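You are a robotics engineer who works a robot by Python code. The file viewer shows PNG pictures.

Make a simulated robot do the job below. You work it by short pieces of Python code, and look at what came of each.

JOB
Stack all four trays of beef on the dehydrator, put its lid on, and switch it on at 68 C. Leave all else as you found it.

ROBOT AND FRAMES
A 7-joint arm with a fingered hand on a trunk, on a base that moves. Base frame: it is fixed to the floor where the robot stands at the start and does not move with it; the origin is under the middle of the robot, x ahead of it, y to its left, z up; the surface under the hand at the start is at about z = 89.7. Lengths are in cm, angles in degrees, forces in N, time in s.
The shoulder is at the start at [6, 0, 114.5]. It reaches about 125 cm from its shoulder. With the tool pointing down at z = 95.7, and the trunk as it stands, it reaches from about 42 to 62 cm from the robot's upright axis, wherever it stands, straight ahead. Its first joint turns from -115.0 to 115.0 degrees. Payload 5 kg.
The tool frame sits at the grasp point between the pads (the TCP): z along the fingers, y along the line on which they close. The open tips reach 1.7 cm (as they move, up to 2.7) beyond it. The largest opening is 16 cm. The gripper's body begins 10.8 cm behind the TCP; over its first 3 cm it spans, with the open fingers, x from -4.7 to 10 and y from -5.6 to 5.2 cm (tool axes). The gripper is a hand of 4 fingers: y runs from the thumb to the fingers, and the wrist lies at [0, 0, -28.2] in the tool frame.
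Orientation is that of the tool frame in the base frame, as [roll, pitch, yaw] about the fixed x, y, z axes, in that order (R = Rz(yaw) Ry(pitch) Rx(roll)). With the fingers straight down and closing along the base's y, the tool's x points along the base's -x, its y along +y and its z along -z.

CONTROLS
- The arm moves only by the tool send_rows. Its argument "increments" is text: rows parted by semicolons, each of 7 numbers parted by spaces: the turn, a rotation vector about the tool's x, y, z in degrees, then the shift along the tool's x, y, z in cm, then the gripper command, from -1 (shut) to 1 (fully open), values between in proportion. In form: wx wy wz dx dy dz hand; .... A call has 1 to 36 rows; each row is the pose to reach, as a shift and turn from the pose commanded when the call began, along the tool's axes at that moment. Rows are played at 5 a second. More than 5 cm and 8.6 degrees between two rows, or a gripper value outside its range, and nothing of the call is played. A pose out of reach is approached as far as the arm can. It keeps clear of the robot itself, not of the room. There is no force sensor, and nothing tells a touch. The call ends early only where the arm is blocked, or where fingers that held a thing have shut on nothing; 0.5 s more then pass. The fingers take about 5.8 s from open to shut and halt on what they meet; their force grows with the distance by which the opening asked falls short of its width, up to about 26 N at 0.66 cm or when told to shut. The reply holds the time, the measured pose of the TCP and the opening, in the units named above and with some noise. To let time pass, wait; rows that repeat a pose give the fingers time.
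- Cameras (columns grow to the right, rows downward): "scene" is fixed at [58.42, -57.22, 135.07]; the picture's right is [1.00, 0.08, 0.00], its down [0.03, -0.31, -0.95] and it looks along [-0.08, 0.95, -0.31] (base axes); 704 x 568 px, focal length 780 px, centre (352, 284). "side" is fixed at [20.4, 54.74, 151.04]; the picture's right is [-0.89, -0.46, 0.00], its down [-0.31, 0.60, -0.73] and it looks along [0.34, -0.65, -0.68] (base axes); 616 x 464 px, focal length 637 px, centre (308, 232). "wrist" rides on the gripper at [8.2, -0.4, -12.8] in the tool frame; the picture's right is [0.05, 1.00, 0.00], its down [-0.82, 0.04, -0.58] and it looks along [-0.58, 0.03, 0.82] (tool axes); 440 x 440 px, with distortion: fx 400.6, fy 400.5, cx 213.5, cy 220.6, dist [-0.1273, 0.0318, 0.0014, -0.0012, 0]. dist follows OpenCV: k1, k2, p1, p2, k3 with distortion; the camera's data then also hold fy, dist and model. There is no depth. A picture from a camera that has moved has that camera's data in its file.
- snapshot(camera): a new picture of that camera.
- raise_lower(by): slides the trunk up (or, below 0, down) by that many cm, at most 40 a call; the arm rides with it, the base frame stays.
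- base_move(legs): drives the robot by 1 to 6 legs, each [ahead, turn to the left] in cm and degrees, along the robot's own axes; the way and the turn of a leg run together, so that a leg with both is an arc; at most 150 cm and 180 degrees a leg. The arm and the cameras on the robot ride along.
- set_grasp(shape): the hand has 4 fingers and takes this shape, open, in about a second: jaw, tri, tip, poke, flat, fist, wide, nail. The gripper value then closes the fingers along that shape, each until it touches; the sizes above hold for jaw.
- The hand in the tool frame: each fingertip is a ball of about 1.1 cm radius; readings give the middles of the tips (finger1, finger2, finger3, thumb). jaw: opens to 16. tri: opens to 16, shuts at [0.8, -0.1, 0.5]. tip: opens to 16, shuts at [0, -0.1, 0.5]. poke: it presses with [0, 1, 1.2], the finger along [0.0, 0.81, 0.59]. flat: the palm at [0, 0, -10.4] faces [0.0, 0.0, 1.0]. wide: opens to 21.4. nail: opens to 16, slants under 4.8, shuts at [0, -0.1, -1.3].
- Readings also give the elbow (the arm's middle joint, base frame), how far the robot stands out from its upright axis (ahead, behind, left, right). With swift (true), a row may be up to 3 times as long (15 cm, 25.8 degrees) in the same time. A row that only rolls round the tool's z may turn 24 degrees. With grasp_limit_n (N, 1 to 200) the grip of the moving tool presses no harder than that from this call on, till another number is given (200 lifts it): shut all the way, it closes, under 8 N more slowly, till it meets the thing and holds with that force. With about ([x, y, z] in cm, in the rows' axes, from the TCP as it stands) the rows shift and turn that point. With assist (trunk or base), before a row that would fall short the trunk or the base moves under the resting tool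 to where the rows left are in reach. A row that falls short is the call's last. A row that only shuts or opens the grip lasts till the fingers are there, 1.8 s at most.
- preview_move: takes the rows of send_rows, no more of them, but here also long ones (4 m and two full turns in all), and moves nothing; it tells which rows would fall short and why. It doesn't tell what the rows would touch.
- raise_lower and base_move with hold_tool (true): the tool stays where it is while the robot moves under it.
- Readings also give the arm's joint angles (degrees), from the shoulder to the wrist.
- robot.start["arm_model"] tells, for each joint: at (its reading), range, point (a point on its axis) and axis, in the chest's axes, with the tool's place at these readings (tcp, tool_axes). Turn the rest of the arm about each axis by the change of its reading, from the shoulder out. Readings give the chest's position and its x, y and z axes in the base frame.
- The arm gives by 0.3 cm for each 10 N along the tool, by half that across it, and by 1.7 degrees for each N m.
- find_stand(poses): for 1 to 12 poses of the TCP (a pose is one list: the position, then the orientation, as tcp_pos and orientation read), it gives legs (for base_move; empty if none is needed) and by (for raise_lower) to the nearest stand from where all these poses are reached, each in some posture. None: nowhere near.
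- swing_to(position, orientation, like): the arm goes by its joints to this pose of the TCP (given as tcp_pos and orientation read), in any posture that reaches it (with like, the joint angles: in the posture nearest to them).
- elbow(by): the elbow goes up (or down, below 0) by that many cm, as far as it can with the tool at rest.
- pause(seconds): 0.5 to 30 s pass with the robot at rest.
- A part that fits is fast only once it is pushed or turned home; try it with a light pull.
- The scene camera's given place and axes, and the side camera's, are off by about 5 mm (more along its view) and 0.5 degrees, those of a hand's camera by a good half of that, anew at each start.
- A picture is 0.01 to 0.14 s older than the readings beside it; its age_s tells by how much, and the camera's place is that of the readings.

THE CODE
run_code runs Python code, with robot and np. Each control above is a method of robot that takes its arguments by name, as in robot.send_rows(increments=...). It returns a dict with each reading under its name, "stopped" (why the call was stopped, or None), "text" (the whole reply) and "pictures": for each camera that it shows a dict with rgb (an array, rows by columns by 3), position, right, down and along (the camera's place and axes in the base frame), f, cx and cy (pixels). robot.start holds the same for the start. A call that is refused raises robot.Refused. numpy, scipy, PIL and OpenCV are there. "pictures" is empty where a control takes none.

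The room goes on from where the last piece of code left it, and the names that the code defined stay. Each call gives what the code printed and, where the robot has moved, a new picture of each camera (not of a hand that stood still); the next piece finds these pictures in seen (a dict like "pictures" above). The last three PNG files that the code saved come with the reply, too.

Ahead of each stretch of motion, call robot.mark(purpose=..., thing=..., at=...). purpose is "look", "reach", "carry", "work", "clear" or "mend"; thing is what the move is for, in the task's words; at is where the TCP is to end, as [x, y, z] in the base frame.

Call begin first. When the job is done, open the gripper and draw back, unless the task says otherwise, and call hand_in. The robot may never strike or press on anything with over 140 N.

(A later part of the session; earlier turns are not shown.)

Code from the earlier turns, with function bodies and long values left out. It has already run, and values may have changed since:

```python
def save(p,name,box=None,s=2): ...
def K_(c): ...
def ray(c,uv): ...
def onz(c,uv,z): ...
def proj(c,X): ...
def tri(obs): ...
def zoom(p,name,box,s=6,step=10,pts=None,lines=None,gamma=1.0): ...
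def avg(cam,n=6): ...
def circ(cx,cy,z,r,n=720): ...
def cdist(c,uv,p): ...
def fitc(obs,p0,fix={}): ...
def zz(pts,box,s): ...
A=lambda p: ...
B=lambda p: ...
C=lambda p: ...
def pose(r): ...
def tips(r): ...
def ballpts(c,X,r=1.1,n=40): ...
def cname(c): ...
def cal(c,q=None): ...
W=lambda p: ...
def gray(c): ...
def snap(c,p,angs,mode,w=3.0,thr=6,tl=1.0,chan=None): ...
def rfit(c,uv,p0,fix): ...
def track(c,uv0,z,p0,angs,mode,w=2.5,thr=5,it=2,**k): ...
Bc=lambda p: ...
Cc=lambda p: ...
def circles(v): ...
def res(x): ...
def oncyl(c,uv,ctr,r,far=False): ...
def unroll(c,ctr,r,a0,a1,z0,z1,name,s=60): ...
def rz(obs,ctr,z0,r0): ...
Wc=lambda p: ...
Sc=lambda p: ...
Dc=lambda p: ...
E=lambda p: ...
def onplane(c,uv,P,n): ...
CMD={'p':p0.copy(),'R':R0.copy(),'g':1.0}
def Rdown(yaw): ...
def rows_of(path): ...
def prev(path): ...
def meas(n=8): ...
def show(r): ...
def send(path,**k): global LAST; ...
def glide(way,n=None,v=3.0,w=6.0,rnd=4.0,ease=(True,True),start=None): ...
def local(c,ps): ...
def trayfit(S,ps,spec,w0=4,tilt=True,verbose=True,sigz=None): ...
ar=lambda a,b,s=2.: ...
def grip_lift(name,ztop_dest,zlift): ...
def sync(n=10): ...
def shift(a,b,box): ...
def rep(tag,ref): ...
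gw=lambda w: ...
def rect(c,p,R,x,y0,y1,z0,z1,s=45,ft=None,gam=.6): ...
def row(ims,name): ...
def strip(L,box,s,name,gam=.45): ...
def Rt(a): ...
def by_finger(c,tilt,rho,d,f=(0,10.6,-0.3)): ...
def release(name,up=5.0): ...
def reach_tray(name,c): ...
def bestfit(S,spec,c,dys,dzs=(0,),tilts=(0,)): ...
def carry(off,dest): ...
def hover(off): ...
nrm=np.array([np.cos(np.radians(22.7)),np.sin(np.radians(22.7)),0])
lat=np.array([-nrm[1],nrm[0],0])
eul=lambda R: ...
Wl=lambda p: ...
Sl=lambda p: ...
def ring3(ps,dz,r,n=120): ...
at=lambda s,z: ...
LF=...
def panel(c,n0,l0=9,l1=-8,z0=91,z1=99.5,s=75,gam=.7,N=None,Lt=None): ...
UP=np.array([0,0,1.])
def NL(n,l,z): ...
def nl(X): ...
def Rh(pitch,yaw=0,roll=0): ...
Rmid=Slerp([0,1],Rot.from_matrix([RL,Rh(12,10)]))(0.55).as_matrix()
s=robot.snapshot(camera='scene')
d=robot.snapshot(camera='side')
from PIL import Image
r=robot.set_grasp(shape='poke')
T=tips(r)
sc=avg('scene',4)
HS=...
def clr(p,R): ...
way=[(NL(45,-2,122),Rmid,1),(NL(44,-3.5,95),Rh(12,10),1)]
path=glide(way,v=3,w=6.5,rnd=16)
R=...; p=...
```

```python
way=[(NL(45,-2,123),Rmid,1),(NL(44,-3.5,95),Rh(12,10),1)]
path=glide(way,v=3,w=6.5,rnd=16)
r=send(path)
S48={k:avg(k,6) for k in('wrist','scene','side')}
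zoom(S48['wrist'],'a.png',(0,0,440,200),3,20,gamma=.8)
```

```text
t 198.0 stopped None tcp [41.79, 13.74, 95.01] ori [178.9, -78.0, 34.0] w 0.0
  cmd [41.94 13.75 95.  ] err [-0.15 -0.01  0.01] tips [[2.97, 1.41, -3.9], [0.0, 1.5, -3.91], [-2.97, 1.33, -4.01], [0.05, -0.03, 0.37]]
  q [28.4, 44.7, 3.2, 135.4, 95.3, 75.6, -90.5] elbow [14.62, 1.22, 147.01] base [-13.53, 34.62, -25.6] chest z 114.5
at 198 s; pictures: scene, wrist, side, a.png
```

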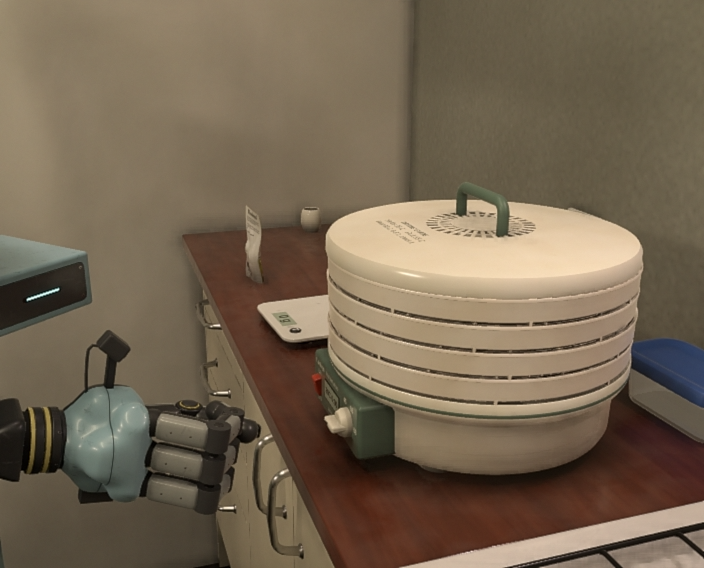

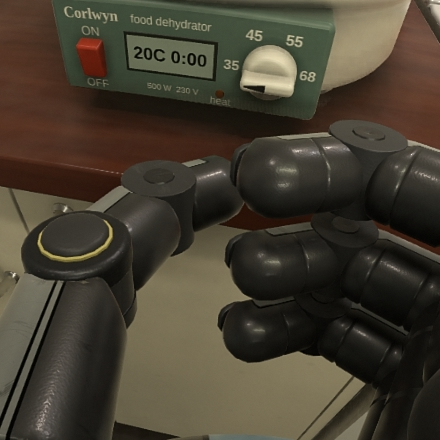

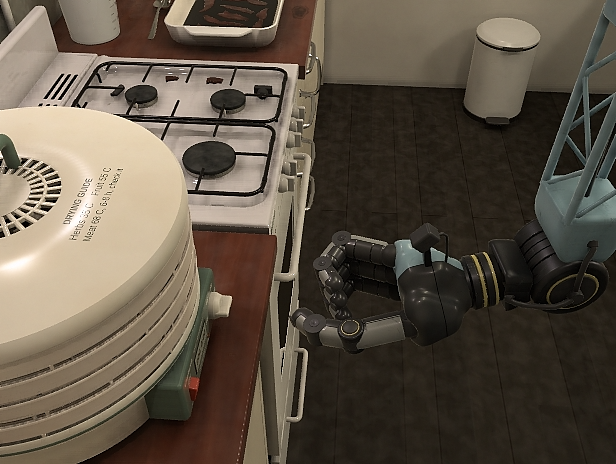

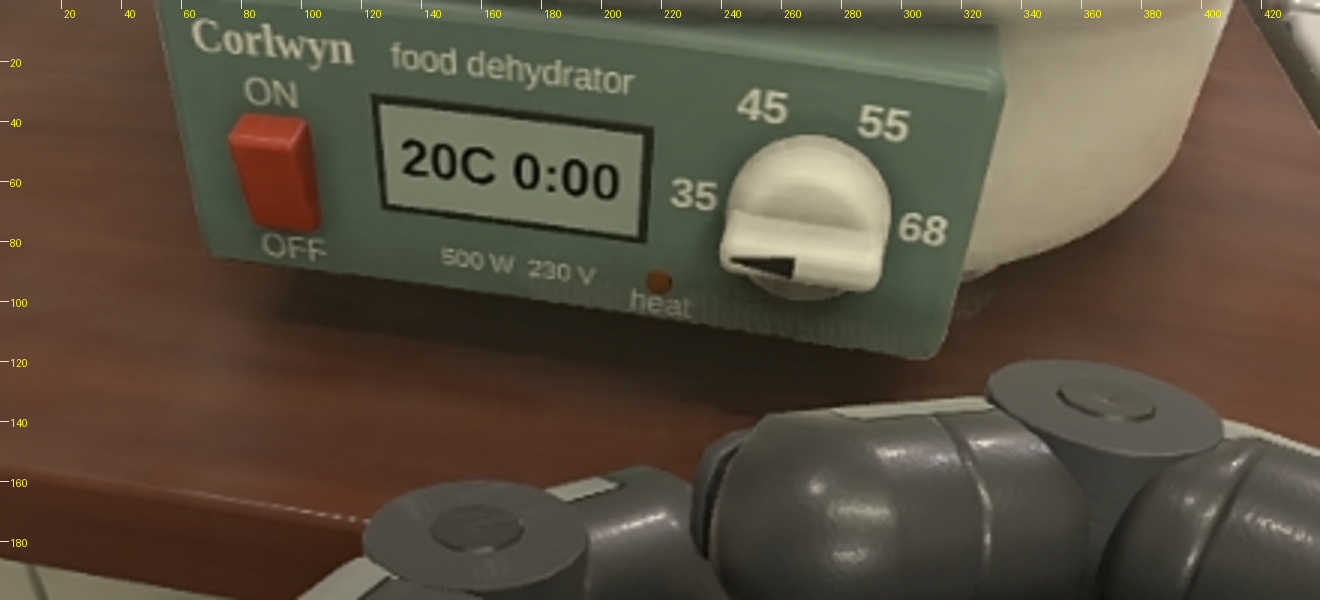

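```python
W=S48['wrist']
ims=[panel(W,55.05,9,-8,91,99,60),panel(W,52.65,-1,-8,91,99,60),panel(W,53.85,-1,-8,91,99,60)]
o=Image.new('RGB',(1020,960));o.paste(ims[0],(0,0));o.paste(ims[1],(0,480));o.paste(ims[2],(450,480));o.save('a.png')
def knobpts(l0=-4.55,z0=94.9,nf=52.65,nb=53.85,npn=55.05,th=-90,L=1.45,t=.3,Rk=1.6):
    a=np.radians(np.arange(0,360,15))
    circ=np.array([NL(nb,l0-Rk*np.sin(x),z0+Rk*np.cos(x)) for x in a])
    circ2=np.array([NL(npn,l0-Rk*np.sin(x),z0+Rk*np.cos(x)) for x in a])
    u=-np.sin(np.radians(th))*lat+np.cos(np.radians(th))*UP;v=np.cross(nrm,u)
    fin=np.array([NL(nf,l0,z0)+s*u+k*t*v for s in np.linspace(-L,L,7) for k in(-1,1)])
    return [circ,fin,circ2]
T=tips(r)
zoom(S48['scene'],'b.png',(225,360,385,470),8,10,pts=[proj(cal(S48['scene']),x) for x in knobpts()+[T]],gamma=.7)
zoom(S48['side'],'c.png',(185,265,345,410),7,10,pts=[proj(cal(S48['side']),x) for x in knobpts()+[T]],gamma=.7)
```

```text
at 198 s; pictures: a.png, b.png, c.png
```

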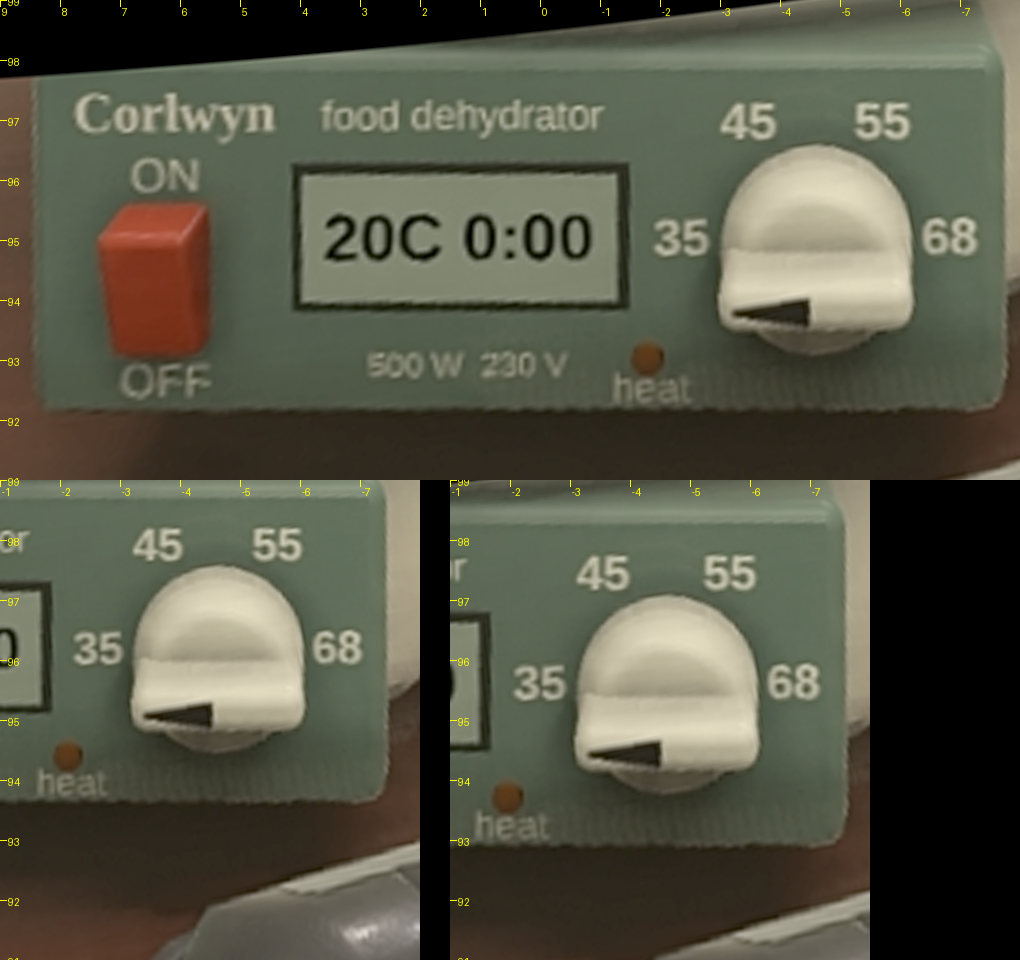

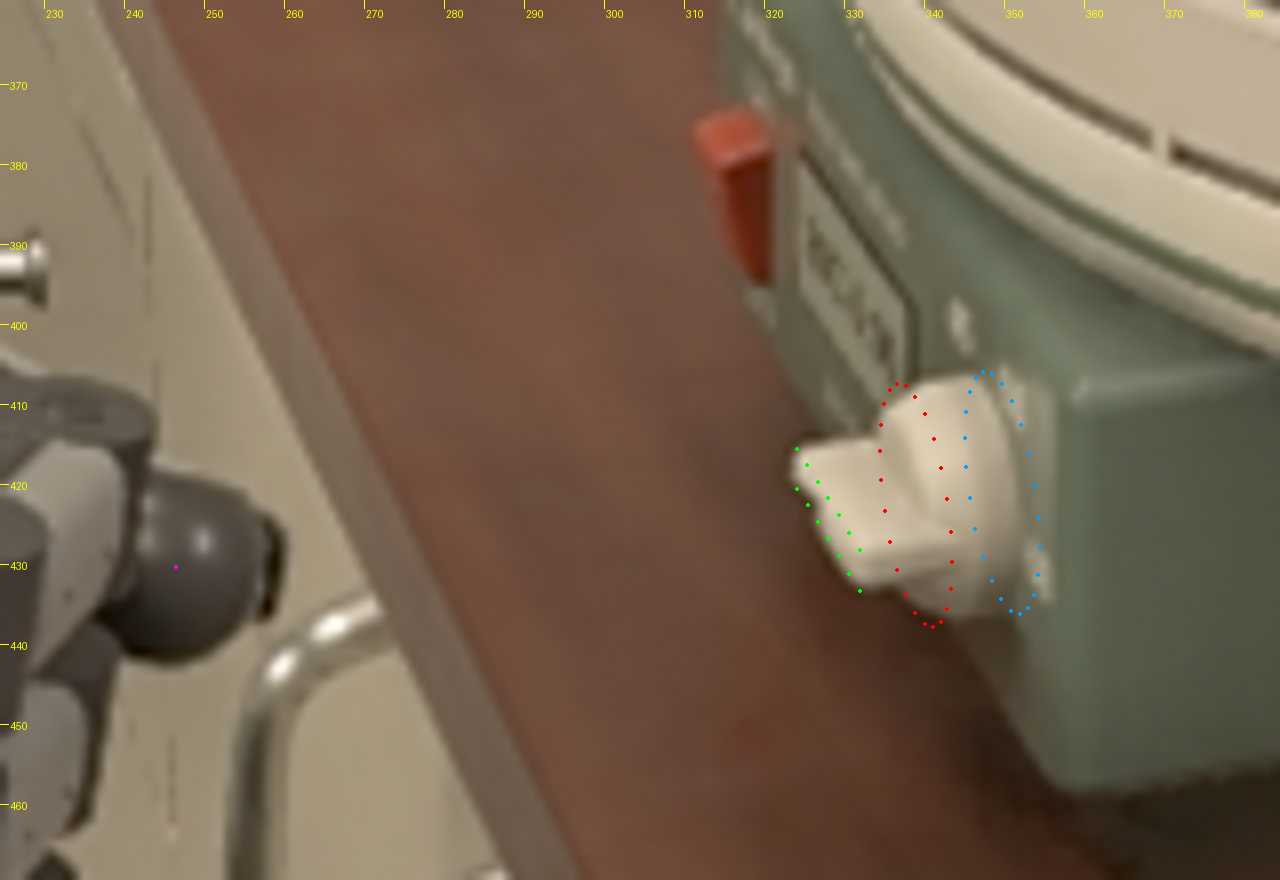

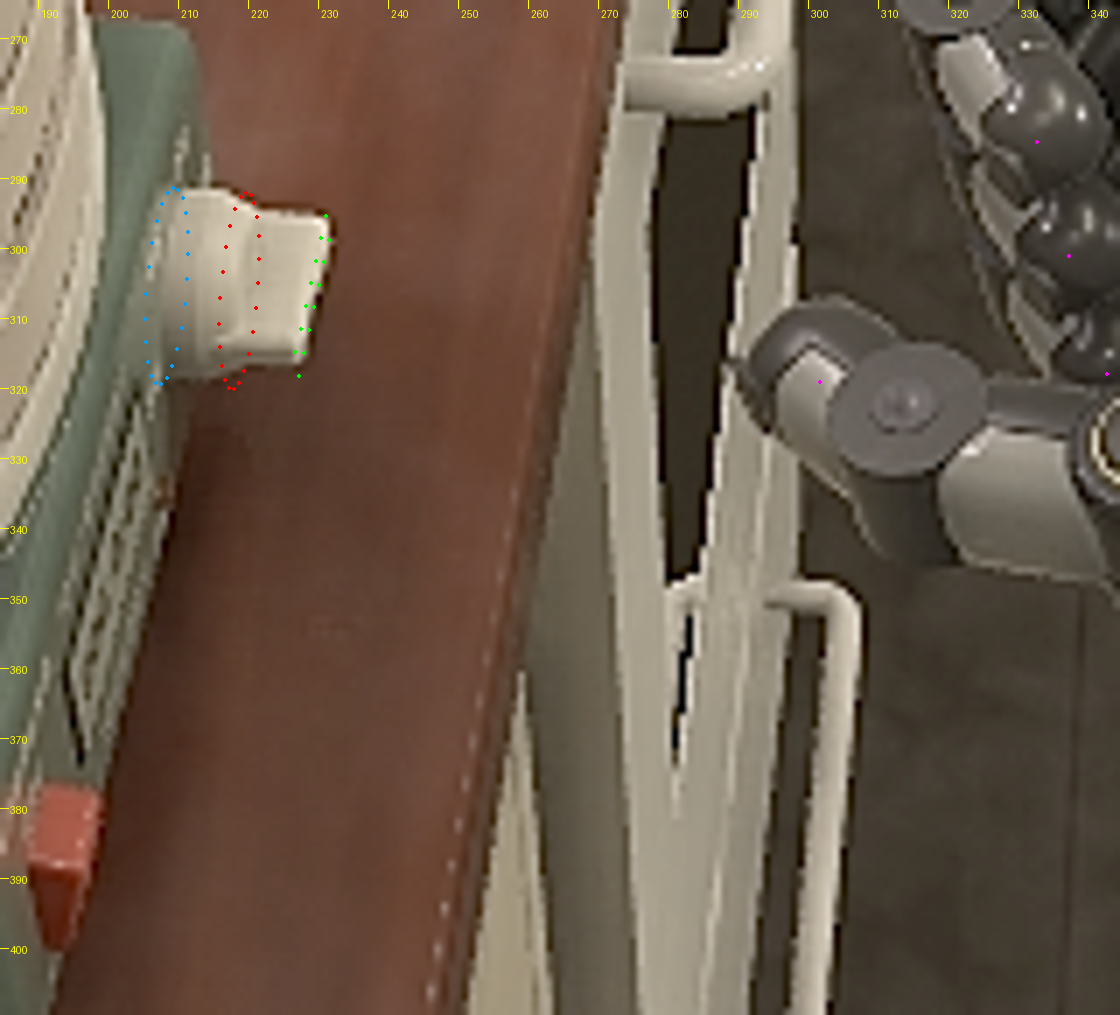

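```python
BALL=np.array([0.05,-0.03,0.37]);OFF=np.array([0.13,0.02,0.0])
KL,KZ=-4.6,95.0
RK=Rh(30,10)
def atball(X,R): return X-R@BALL+OFF
def arcpt(th,rad=1.68,n=52.68): 
    a=np.radians(th);return NL(n,KL-rad*np.sin(a),KZ+rad*np.cos(a))
P0=NL(52.68,KL+1.0,KZ-1.8)
way=[(atball(NL(50.2,KL+1.0,KZ-1.65),RK),RK,1),(atball(P0,RK),RK,1)]
path=glide(way,v=1.4,w=3.5,rnd=2.5)
for p,R,g in path: print(np.round(nl(p),2),clr(p,R))
full=path+[(atball(arcpt(t),RK),RK,1) for t in np.linspace(-148,36,14)]
t=prev(full);print(t)
if t.startswith('every'):
    r=send(path)
    print('ball',np.round(nl(tips(r)[3]),2))
    S49={k:avg(k,5) for k in('wrist','scene','side')}
    T=tips(r)
    zoom(S49['scene'],'b.png',(265,370,385,480),8,10,pts=[proj(cal(S49['scene']),x) for x in [T]],gamma=.7)
    zoom(S49['side'],'c.png',(185,265,305,380),8,10,pts=[proj(cal(S49['side']),x) for x in [T]],gamma=.7)
```

```text
[[44.19 -3.51 94.95]] (np.float64(9.4), np.float64(20.3), np.float64(5.4))
[[44.77 -3.53 94.81]] (np.float64(8.9), np.float64(19.7), np.float64(4.9))
[[45.73 -3.56 94.56]] (np.float64(8.0), np.float64(18.8), np.float64(4.1))
[[46.88 -3.61 94.28]] (np.float64(7.1), np.float64(17.6), np.float64(3.2))
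[[48.03 -3.65 93.99]] (np.float64(6.2), np.float64(16.5), np.float64(2.5))
[[49.19 -3.69 93.7 ]] (np.float64(5.4), np.float64(15.4), np.float64(2.0))
[[50.43 -3.72 93.5 ]] (np.float64(4.6), np.float64(14.2), np.float64(1.8))
[[51.56 -3.72 93.4 ]] (np.float64(3.9), np.float64(13.1), np.float64(1.2))
[[52.24 -3.72 93.36]] (np.float64(3.2), np.float64(12.4), np.float64(0.9))
[[52.47 -3.72 93.34]] (np.float64(3.0), np.float64(12.2), np.float64(0.8))
every row is in reach
fingertips at the last pose, as now bent (base frame): [[49.8, 12.8, 101.0], [48.6, 11.9, 98.4], [47.2, 11.1, 95.9], [50.9, 15.2, 96.3]]
t 200.4 stopped None tcp [49.84, 16.88, 93.51] ori [180.0, -59.9, 32.8] w 0.0
  cmd [49.84 16.82 93.34] err [-0.    0.06  0.17] tips [[2.97, 1.41, -3.9], [0.0, 1.5, -3.91], [-2.97, 1.33, -4.01], [0.05, -0.03, 0.37]]
  q [15.6, 37.0, 4.7, 131.7, 102.7, 54.0, -77.9] elbow [17.37, 10.07, 151.99] base [-13.53, 34.62, -25.6] chest z 114.5
ball [[52.83 -3.57 93.37]]
at 200 s; pictures: scene, wrist, side, b.png, c.png
```

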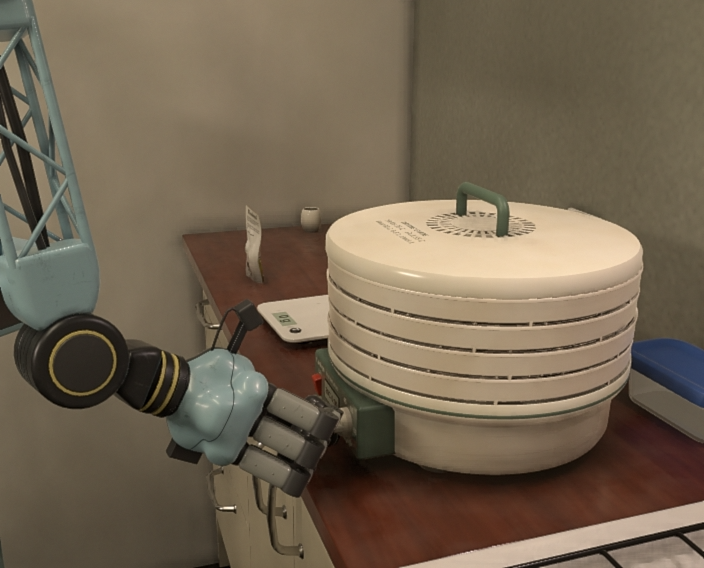

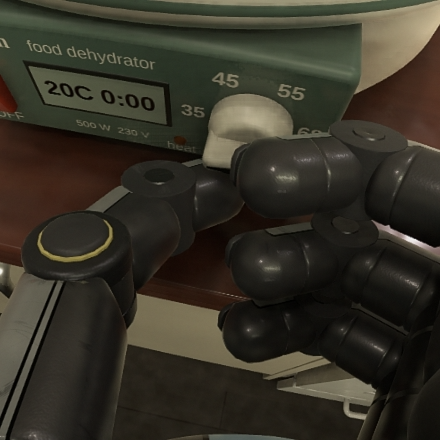

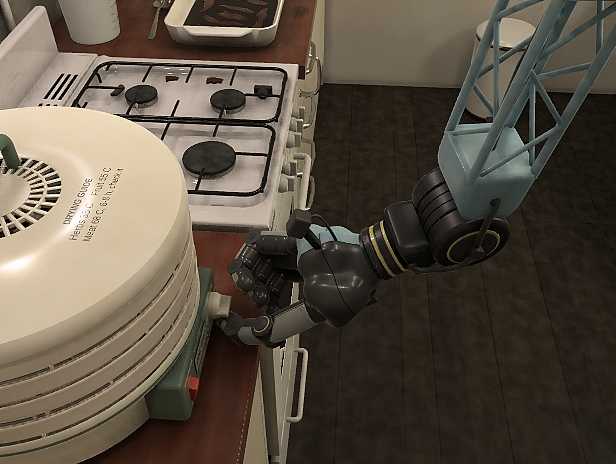

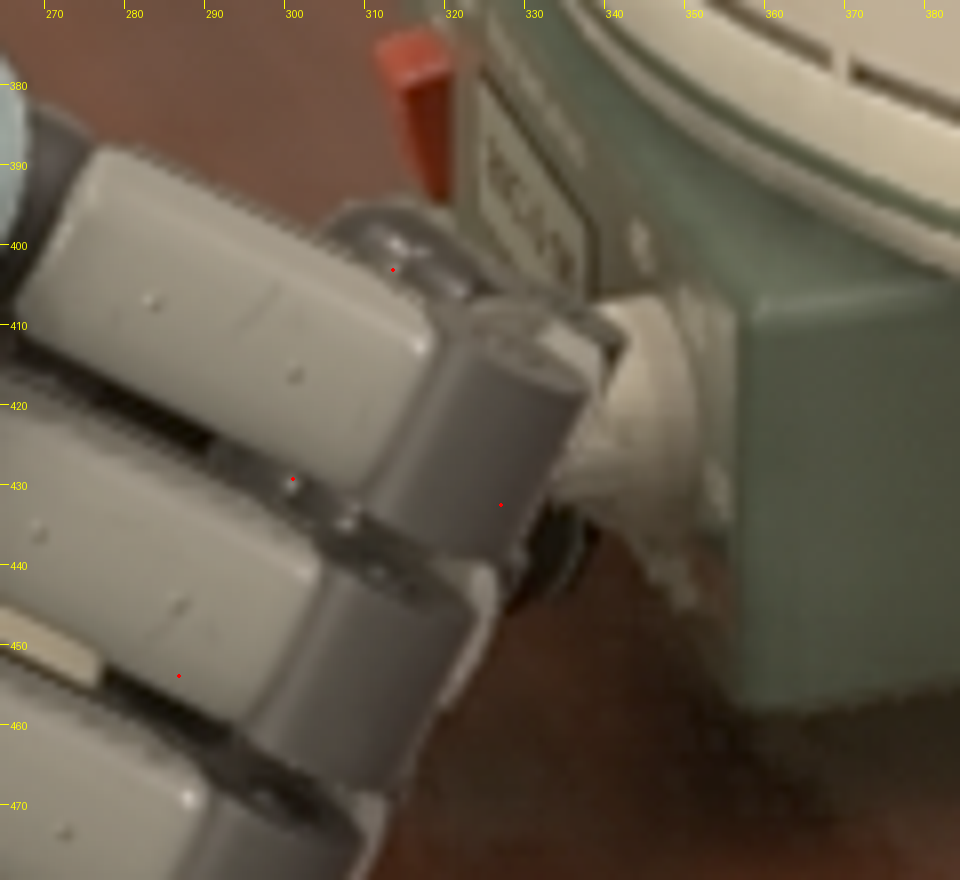

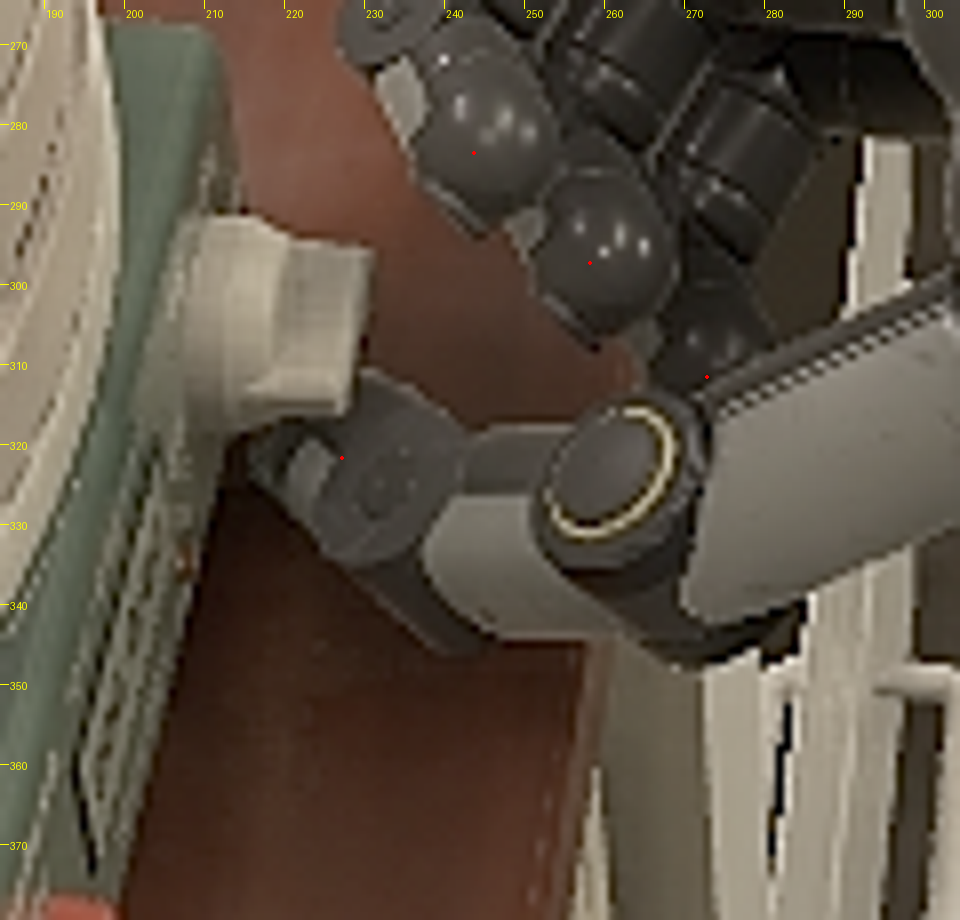

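```python
OFF=np.array([0.02,-0.05,-0.12])
robot.mark(purpose='work',thing='temperature knob, turn to 68 C',at=[float(x) for x in atball(arcpt(36),RK)])
path=[(atball(arcpt(t,rad,52.7),RK),RK,1) for t,rad in zip((-145,-138,-129,-119,-109,-99,-90,-83),(1.82,1.74,1.7,1.68,1.68,1.68,1.68,1.68))]
r=send(path)
b=np.ravel(nl(tips(r)[3]));print('ball',b.round(2),'rad',np.hypot(b[1]-KL,b[2]-KZ).round(2),'ang',np.degrees(np.arctan2(KL-b[1],b[2]-KZ)).round(1))
S50={k:avg(k,5) for k in('wrist','side')}
T=tips(r)
zoom(S50['wrist'],'b.png',(130,70,350,250),4.5,20,pts=[proj(cal(S50['wrist']),x) for x in knobpts(KL,KZ,th=-30)],gamma=.7)
zoom(S50['side'],'c.png',(185,255,305,370),8,10,pts=[proj(cal(S50['side']),x) for x in [T]],gamma=.7)
```

```text
t 202.5 stopped None tcp [49.35, 17.42, 95.11] ori [-179.9, -59.9, 32.8] w 0.0
  cmd [49.49 17.37 95.23] err [-0.14  0.05 -0.12] tips [[2.97, 1.41, -3.9], [0.0, 1.5, -3.91], [-2.97, 1.33, -4.01], [-0.03, -0.11, 0.53]]
  q [15.6, 34.5, 5.0, 132.9, 102.2, 53.7, -76.3] elbow [15.79, 11.34, 153.09] base [-13.53, 34.62, -25.6] chest z 114.5
ball [52.67 -2.79 94.82] rad 1.82 ang -95.7
at 203 s; pictures: scene, wrist, side, b.png, c.png
```

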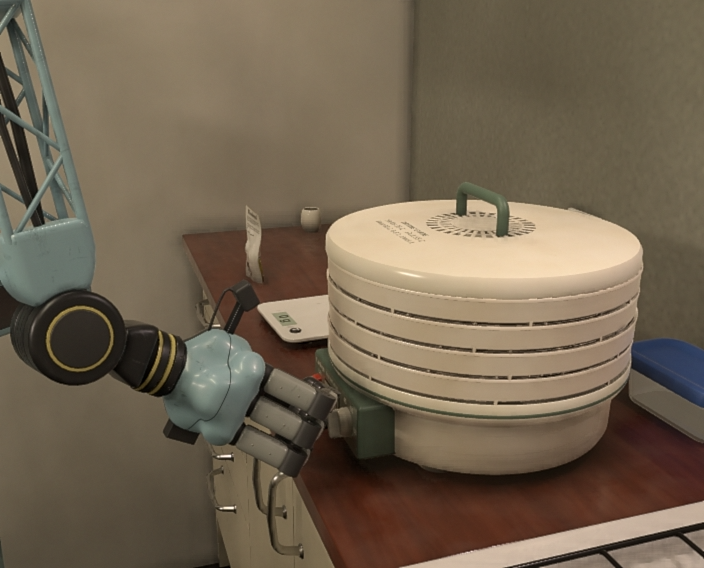

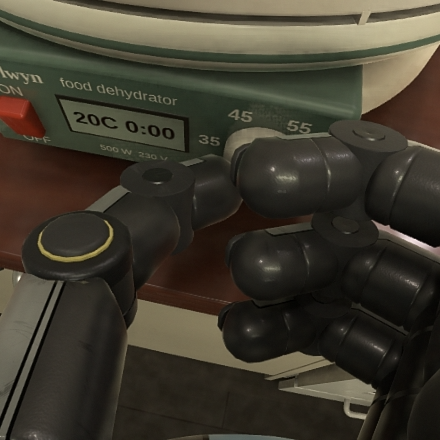

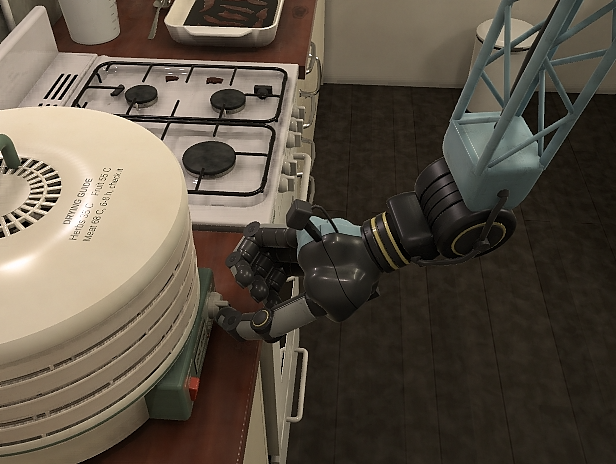

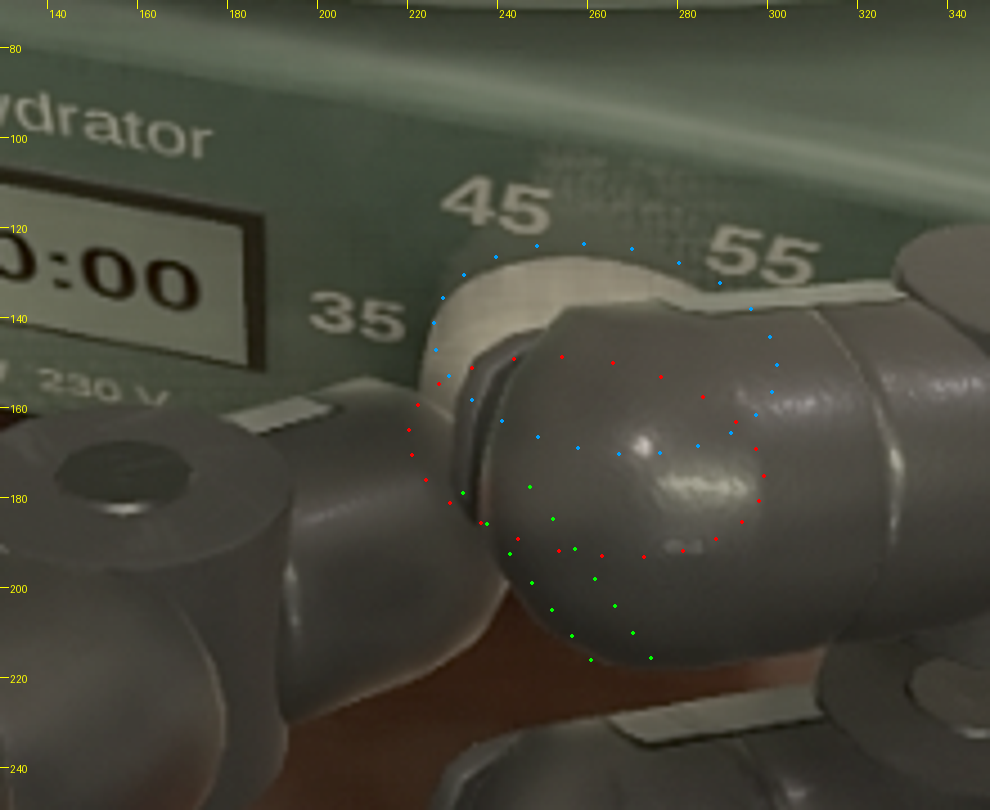

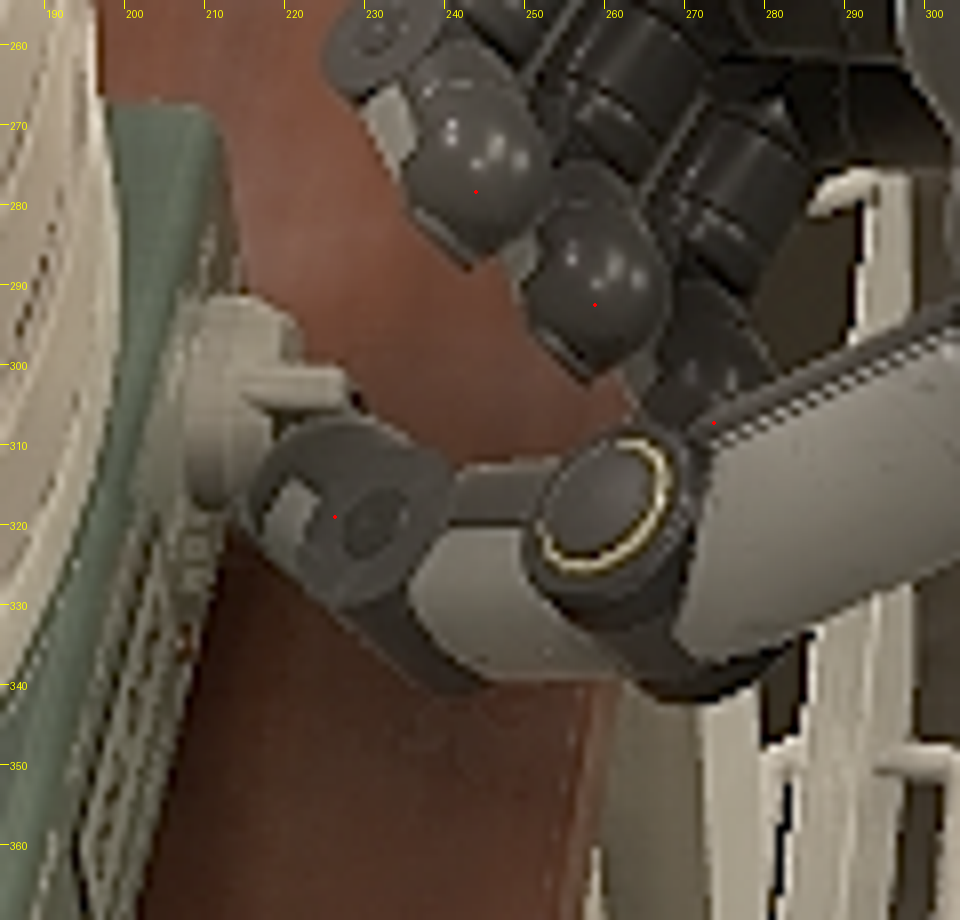

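```python
path=[(atball(arcpt(t,1.66,52.72),RK),RK,1) for t in (-77,-68,-58,-48,-38,-28,-18,-8,2,12,21,29,35,38)]
r=send(path)
b=np.ravel(nl(tips(r)[3]));print('ball',b.round(2),'rad',np.hypot(b[1]-KL,b[2]-KZ).round(2),'ang',np.degrees(np.arctan2(KL-b[1],b[2]-KZ)).round(1))
S51={k:avg(k,5) for k in('wrist','side','scene')}
T=tips(r)
zoom(S51['scene'],'b.png',(285,370,385,470),9,10,pts=[proj(cal(S51['scene']),x) for x in [T,knobpts(KL,KZ,th=90)[1]]],gamma=.7)
zoom(S51['side'],'c.png',(185,255,285,355),9,10,pts=[proj(cal(S51['side']),x) for x in [T,knobpts(KL,KZ,th=90)[1]]],gamma=.7)
```

```text
t 205.9 stopped None tcp [50.51, 14.84, 96.66] ori [179.5, -60.3, 33.1] w 0.0
  cmd [50.55 14.9  96.33] err [-0.04 -0.06  0.33] tips [[2.97, 1.41, -3.9], [0.0, 1.5, -3.91], [-2.97, 1.33, -4.01], [-0.04, 0.44, 0.24]]
  q [16.6, 33.9, 4.4, 129.7, 98.4, 54.0, -71.9] elbow [15.09, 10.95, 153.66] base [-13.52, 34.62, -25.6] chest z 114.51
ball [52.59 -6.2  96.51] rad 2.2 ang 46.7
at 207 s; pictures: scene, wrist, side, b.png, c.png
```

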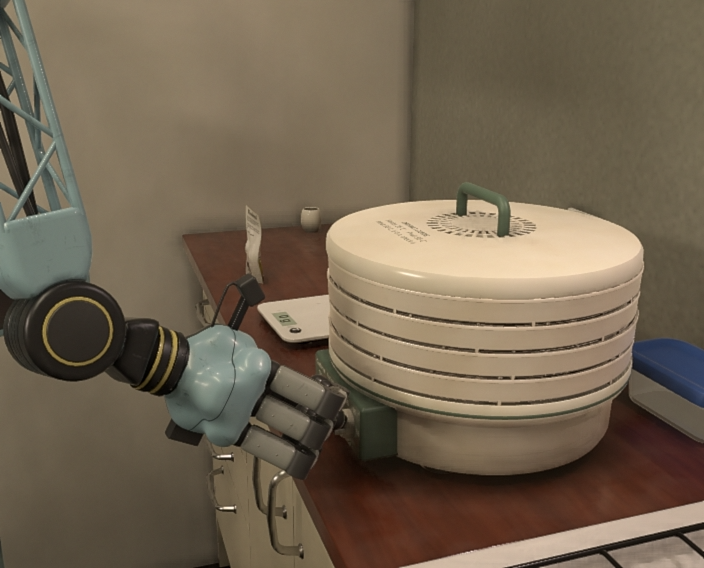

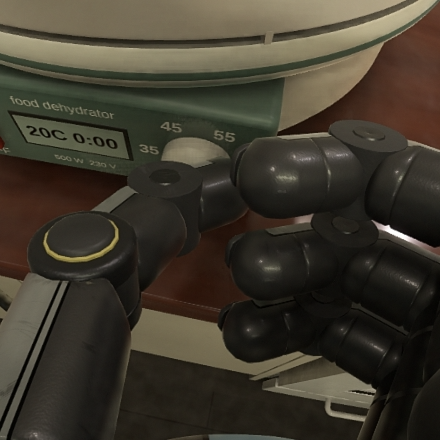

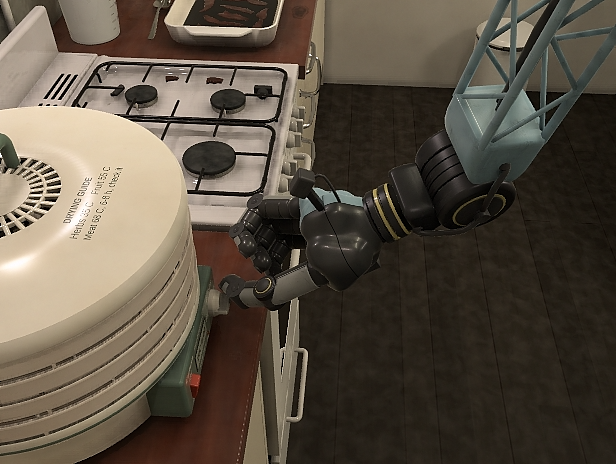

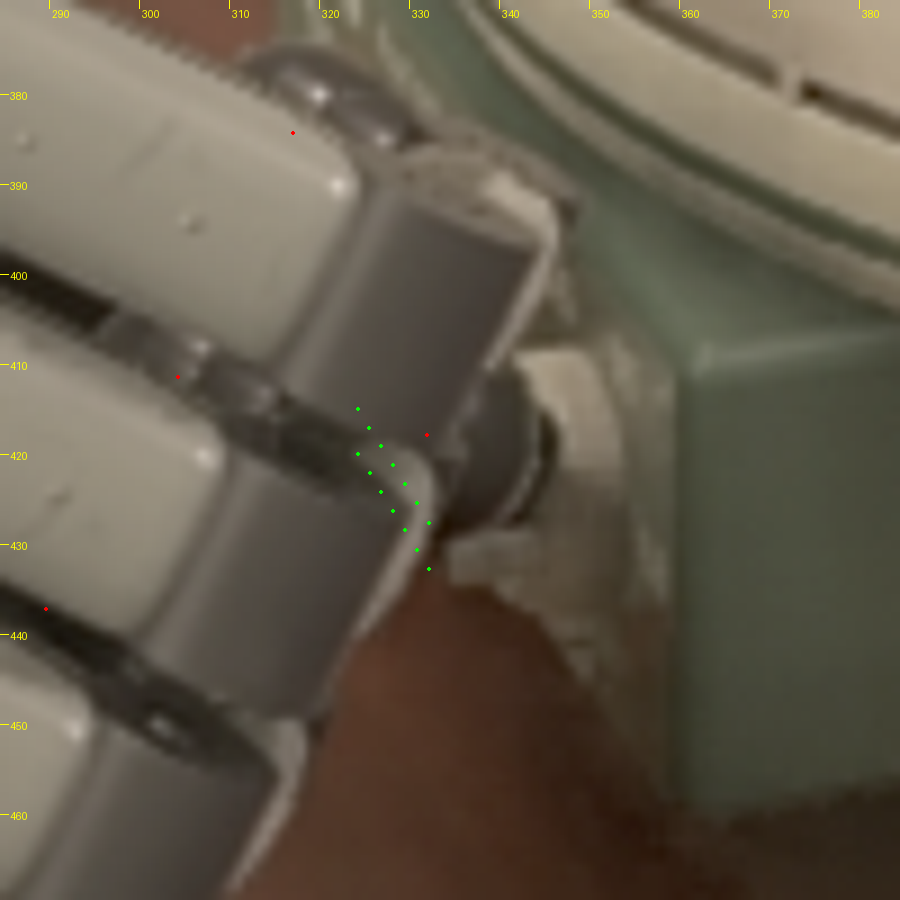

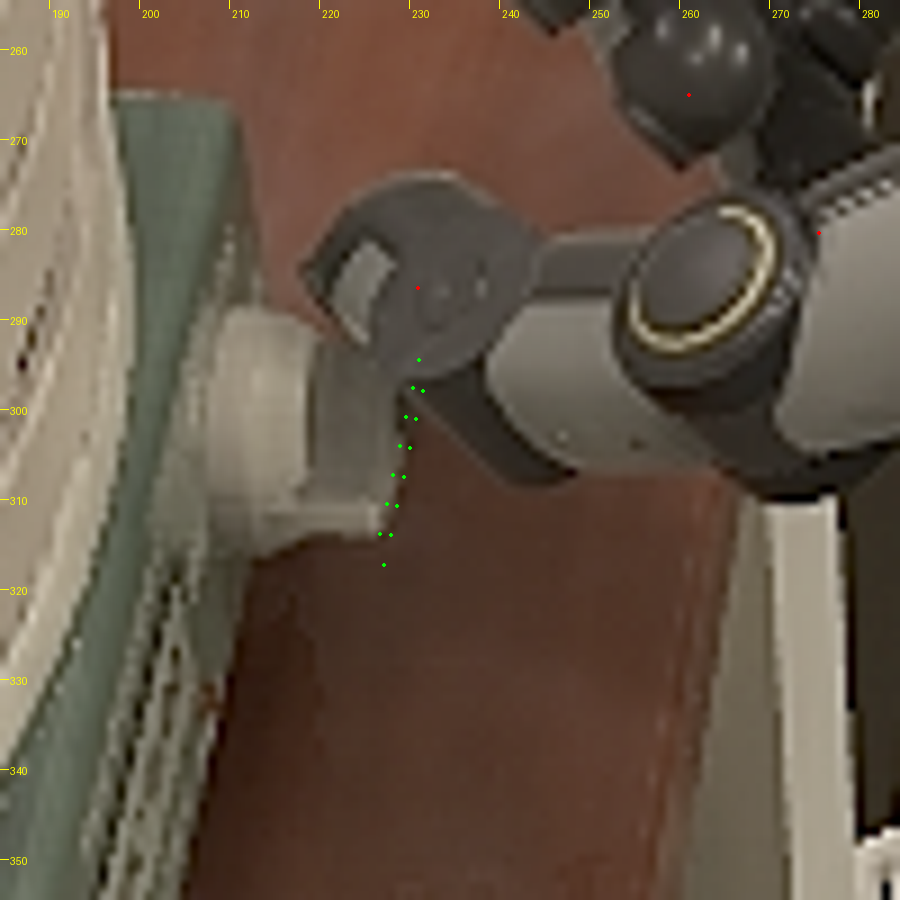

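```python
print('rocker side',shift(S48['side'],S51['side'],(150,370,205,425)))
print('lid text side',shift(S48['side'],S51['side'],(55,160,130,250)))
print('vent side',shift(S48['side'],S51['side'],(2,150,65,240)))
print('handle scene',shift(S48['scene'],S51['scene'],(420,180,540,245)))
print('panel scene',shift(S48['scene'],S51['scene'],(365,400,410,465)))
# rocker's top front edge, middle, before the shift
X,e=tri([(cal(S48['wrist']),np.array([87.5,46.5])),(cal(S48['scene']),np.array([313,377.6])),(cal(S48['side']),np.array([198.2,383.0]))]);print(np.round(nl(X),2),e)
print(bestfit(S51,LF,[66.2,28,114.0],(0,),(-.2,0,.2)))
a=zoom(S51['side'],'c.png',(160,350,230,425),10,10,pts=[proj(cal(S51['side']),X)],gamma=.7)
```

```text
rocker side [1.2999999523162842, -2.9000000953674316]
lid text side [-0.17000000178813934, -0.8799999952316284]
vent side [-0.12999999523162842, -0.7699999809265137]
handle scene [0.6600000262260437, 0.03999999910593033]
panel scene [3.380000114440918, 1.3600000143051147]
[[53.99  6.08 95.42]] [array([-0.7,  2. ]), array([ 0.1, -0.5]), array([-0.3, -0.7])]
(array([ 66.343,  27.896, 113.829,  -0.253,  -0.341]), np.int64(195))
at 207 s; pictures: c.png
```

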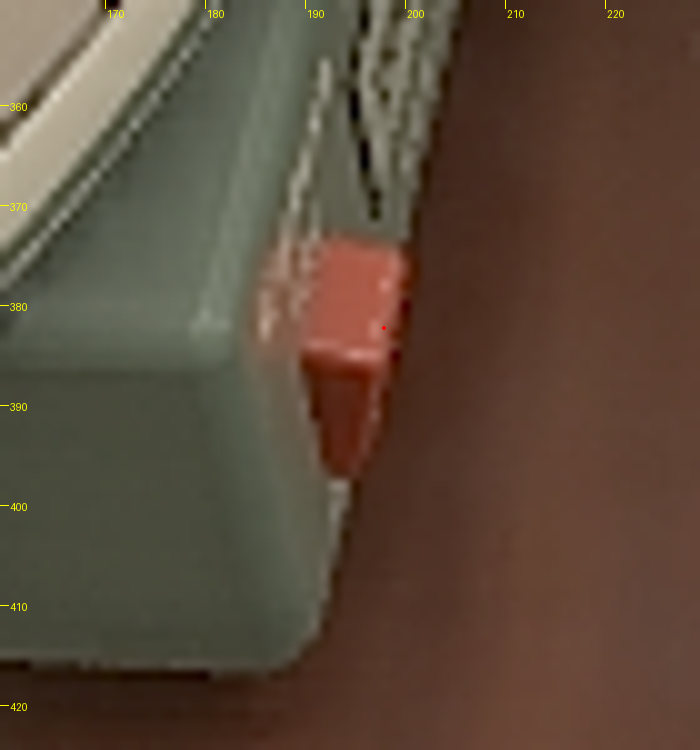

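```python
RR=Rh(18,8);OFF=np.array([0.05,-0.03,-0.05])
robot.mark(purpose='reach',thing='ON switch of the dehydrator',at=[float(x) for x in atball(NL(51.8,5.95,95.15),RR)])
way=[(atball(NL(51.0,-5.2,97.1),RK),RK,1),(atball(NL(49.6,0,96.3),Rh(24,9)),Rh(24,9),1),(atball(NL(50.0,5.95,95.15),RR),RR,1),(atball(NL(51.8,5.95,95.15),RR),RR,1)]
path=glide(way,v=1.6,w=3.5,rnd=2.0)
for p,R,g in path: print(np.round(nl(p+R@BALL),2),clr(p,R))
t=prev(path+[(atball(NL(53.6,5.95,95.15),RR),RR,1)]);print(t)
if t.startswith('every'):
    r=send(path)
    print('ball',np.round(nl(tips(r)[3]),2))
    S52={k:avg(k,5) for k in('wrist','scene','side')}
    T=tips(r)
    zoom(S52['scene'],'b.png',(265,345,385,460),8,10,pts=[proj(cal(S52['scene']),x) for x in [T]],gamma=.7)
    zoom(S52['side'],'c.png',(160,280,290,425),7,10,pts=[proj(cal(S52['side']),x) for x in [T]],gamma=.7)
```

```text
[[52.5  -5.62 96.3 ]] (np.float64(2.0), np.float64(13.0), np.float64(3.9))
[[51.86 -5.43 96.62]] (np.float64(2.4), np.float64(13.6), np.float64(4.4))
[[51.04 -4.8  96.91]] (np.float64(3.0), np.float64(14.2), np.float64(4.9))
[[50.55 -3.46 96.77]] (np.float64(3.2), np.float64(14.4), np.float64(4.8))
[[50.16 -2.   96.55]] (np.float64(3.4), np.float64(14.5), np.float64(4.7))
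[[49.8  -0.54 96.32]] (np.float64(3.7), np.float64(14.8), np.float64(4.6))
[[49.71  0.94 96.06]] (np.float64(3.8), np.float64(14.8), np.float64(4.3))
[[49.8   2.43 95.77]] (np.float64(3.9), np.float64(14.8), np.float64(3.9))
[[49.9   3.93 95.48]] (np.float64(4.1), np.float64(14.9), np.float64(3.5))
[[50.1   5.31 95.21]] (np.float64(4.2), np.float64(14.9), np.float64(3.1))
[[50.86  5.85 95.11]] (np.float64(3.7), np.float64(14.3), np.float64(2.5))
[[51.58  5.9  95.1 ]] (np.float64(3.1), np.float64(13.6), np.float64(2.1))
[[51.83  5.9  95.1 ]] (np.float64(2.9), np.float64(13.4), np.float64(2.0))
every row is in reach
fingertips at the last pose, as now bent (base frame): [[45.2, 23.3, 99.2], [44.5, 22.8, 96.4], [43.6, 22.3, 93.5], [47.3, 25.9, 95.1]]
t 210.0 stopped None tcp [45.24, 25.31, 95.24] ori [-179.2, -71.8, 30.0] w 0.0
  cmd [45.24 25.24 95.17] err [-0.    0.07  0.07] tips [[2.97, 1.41, -3.9], [0.0, 1.5, -3.91], [-2.97, 1.33, -4.01], [0.02, 0.01, 0.37]]
  q [16.9, 40.0, 9.1, 144.1, 115.7, 68.1, -96.0] elbow [18.6, 8.32, 150.09] base [-13.53, 34.62, -25.6] chest z 114.5
ball [[51.86  5.93 95.14]]
at 210 s; pictures: scene, wrist, side, b.png, c.png
```

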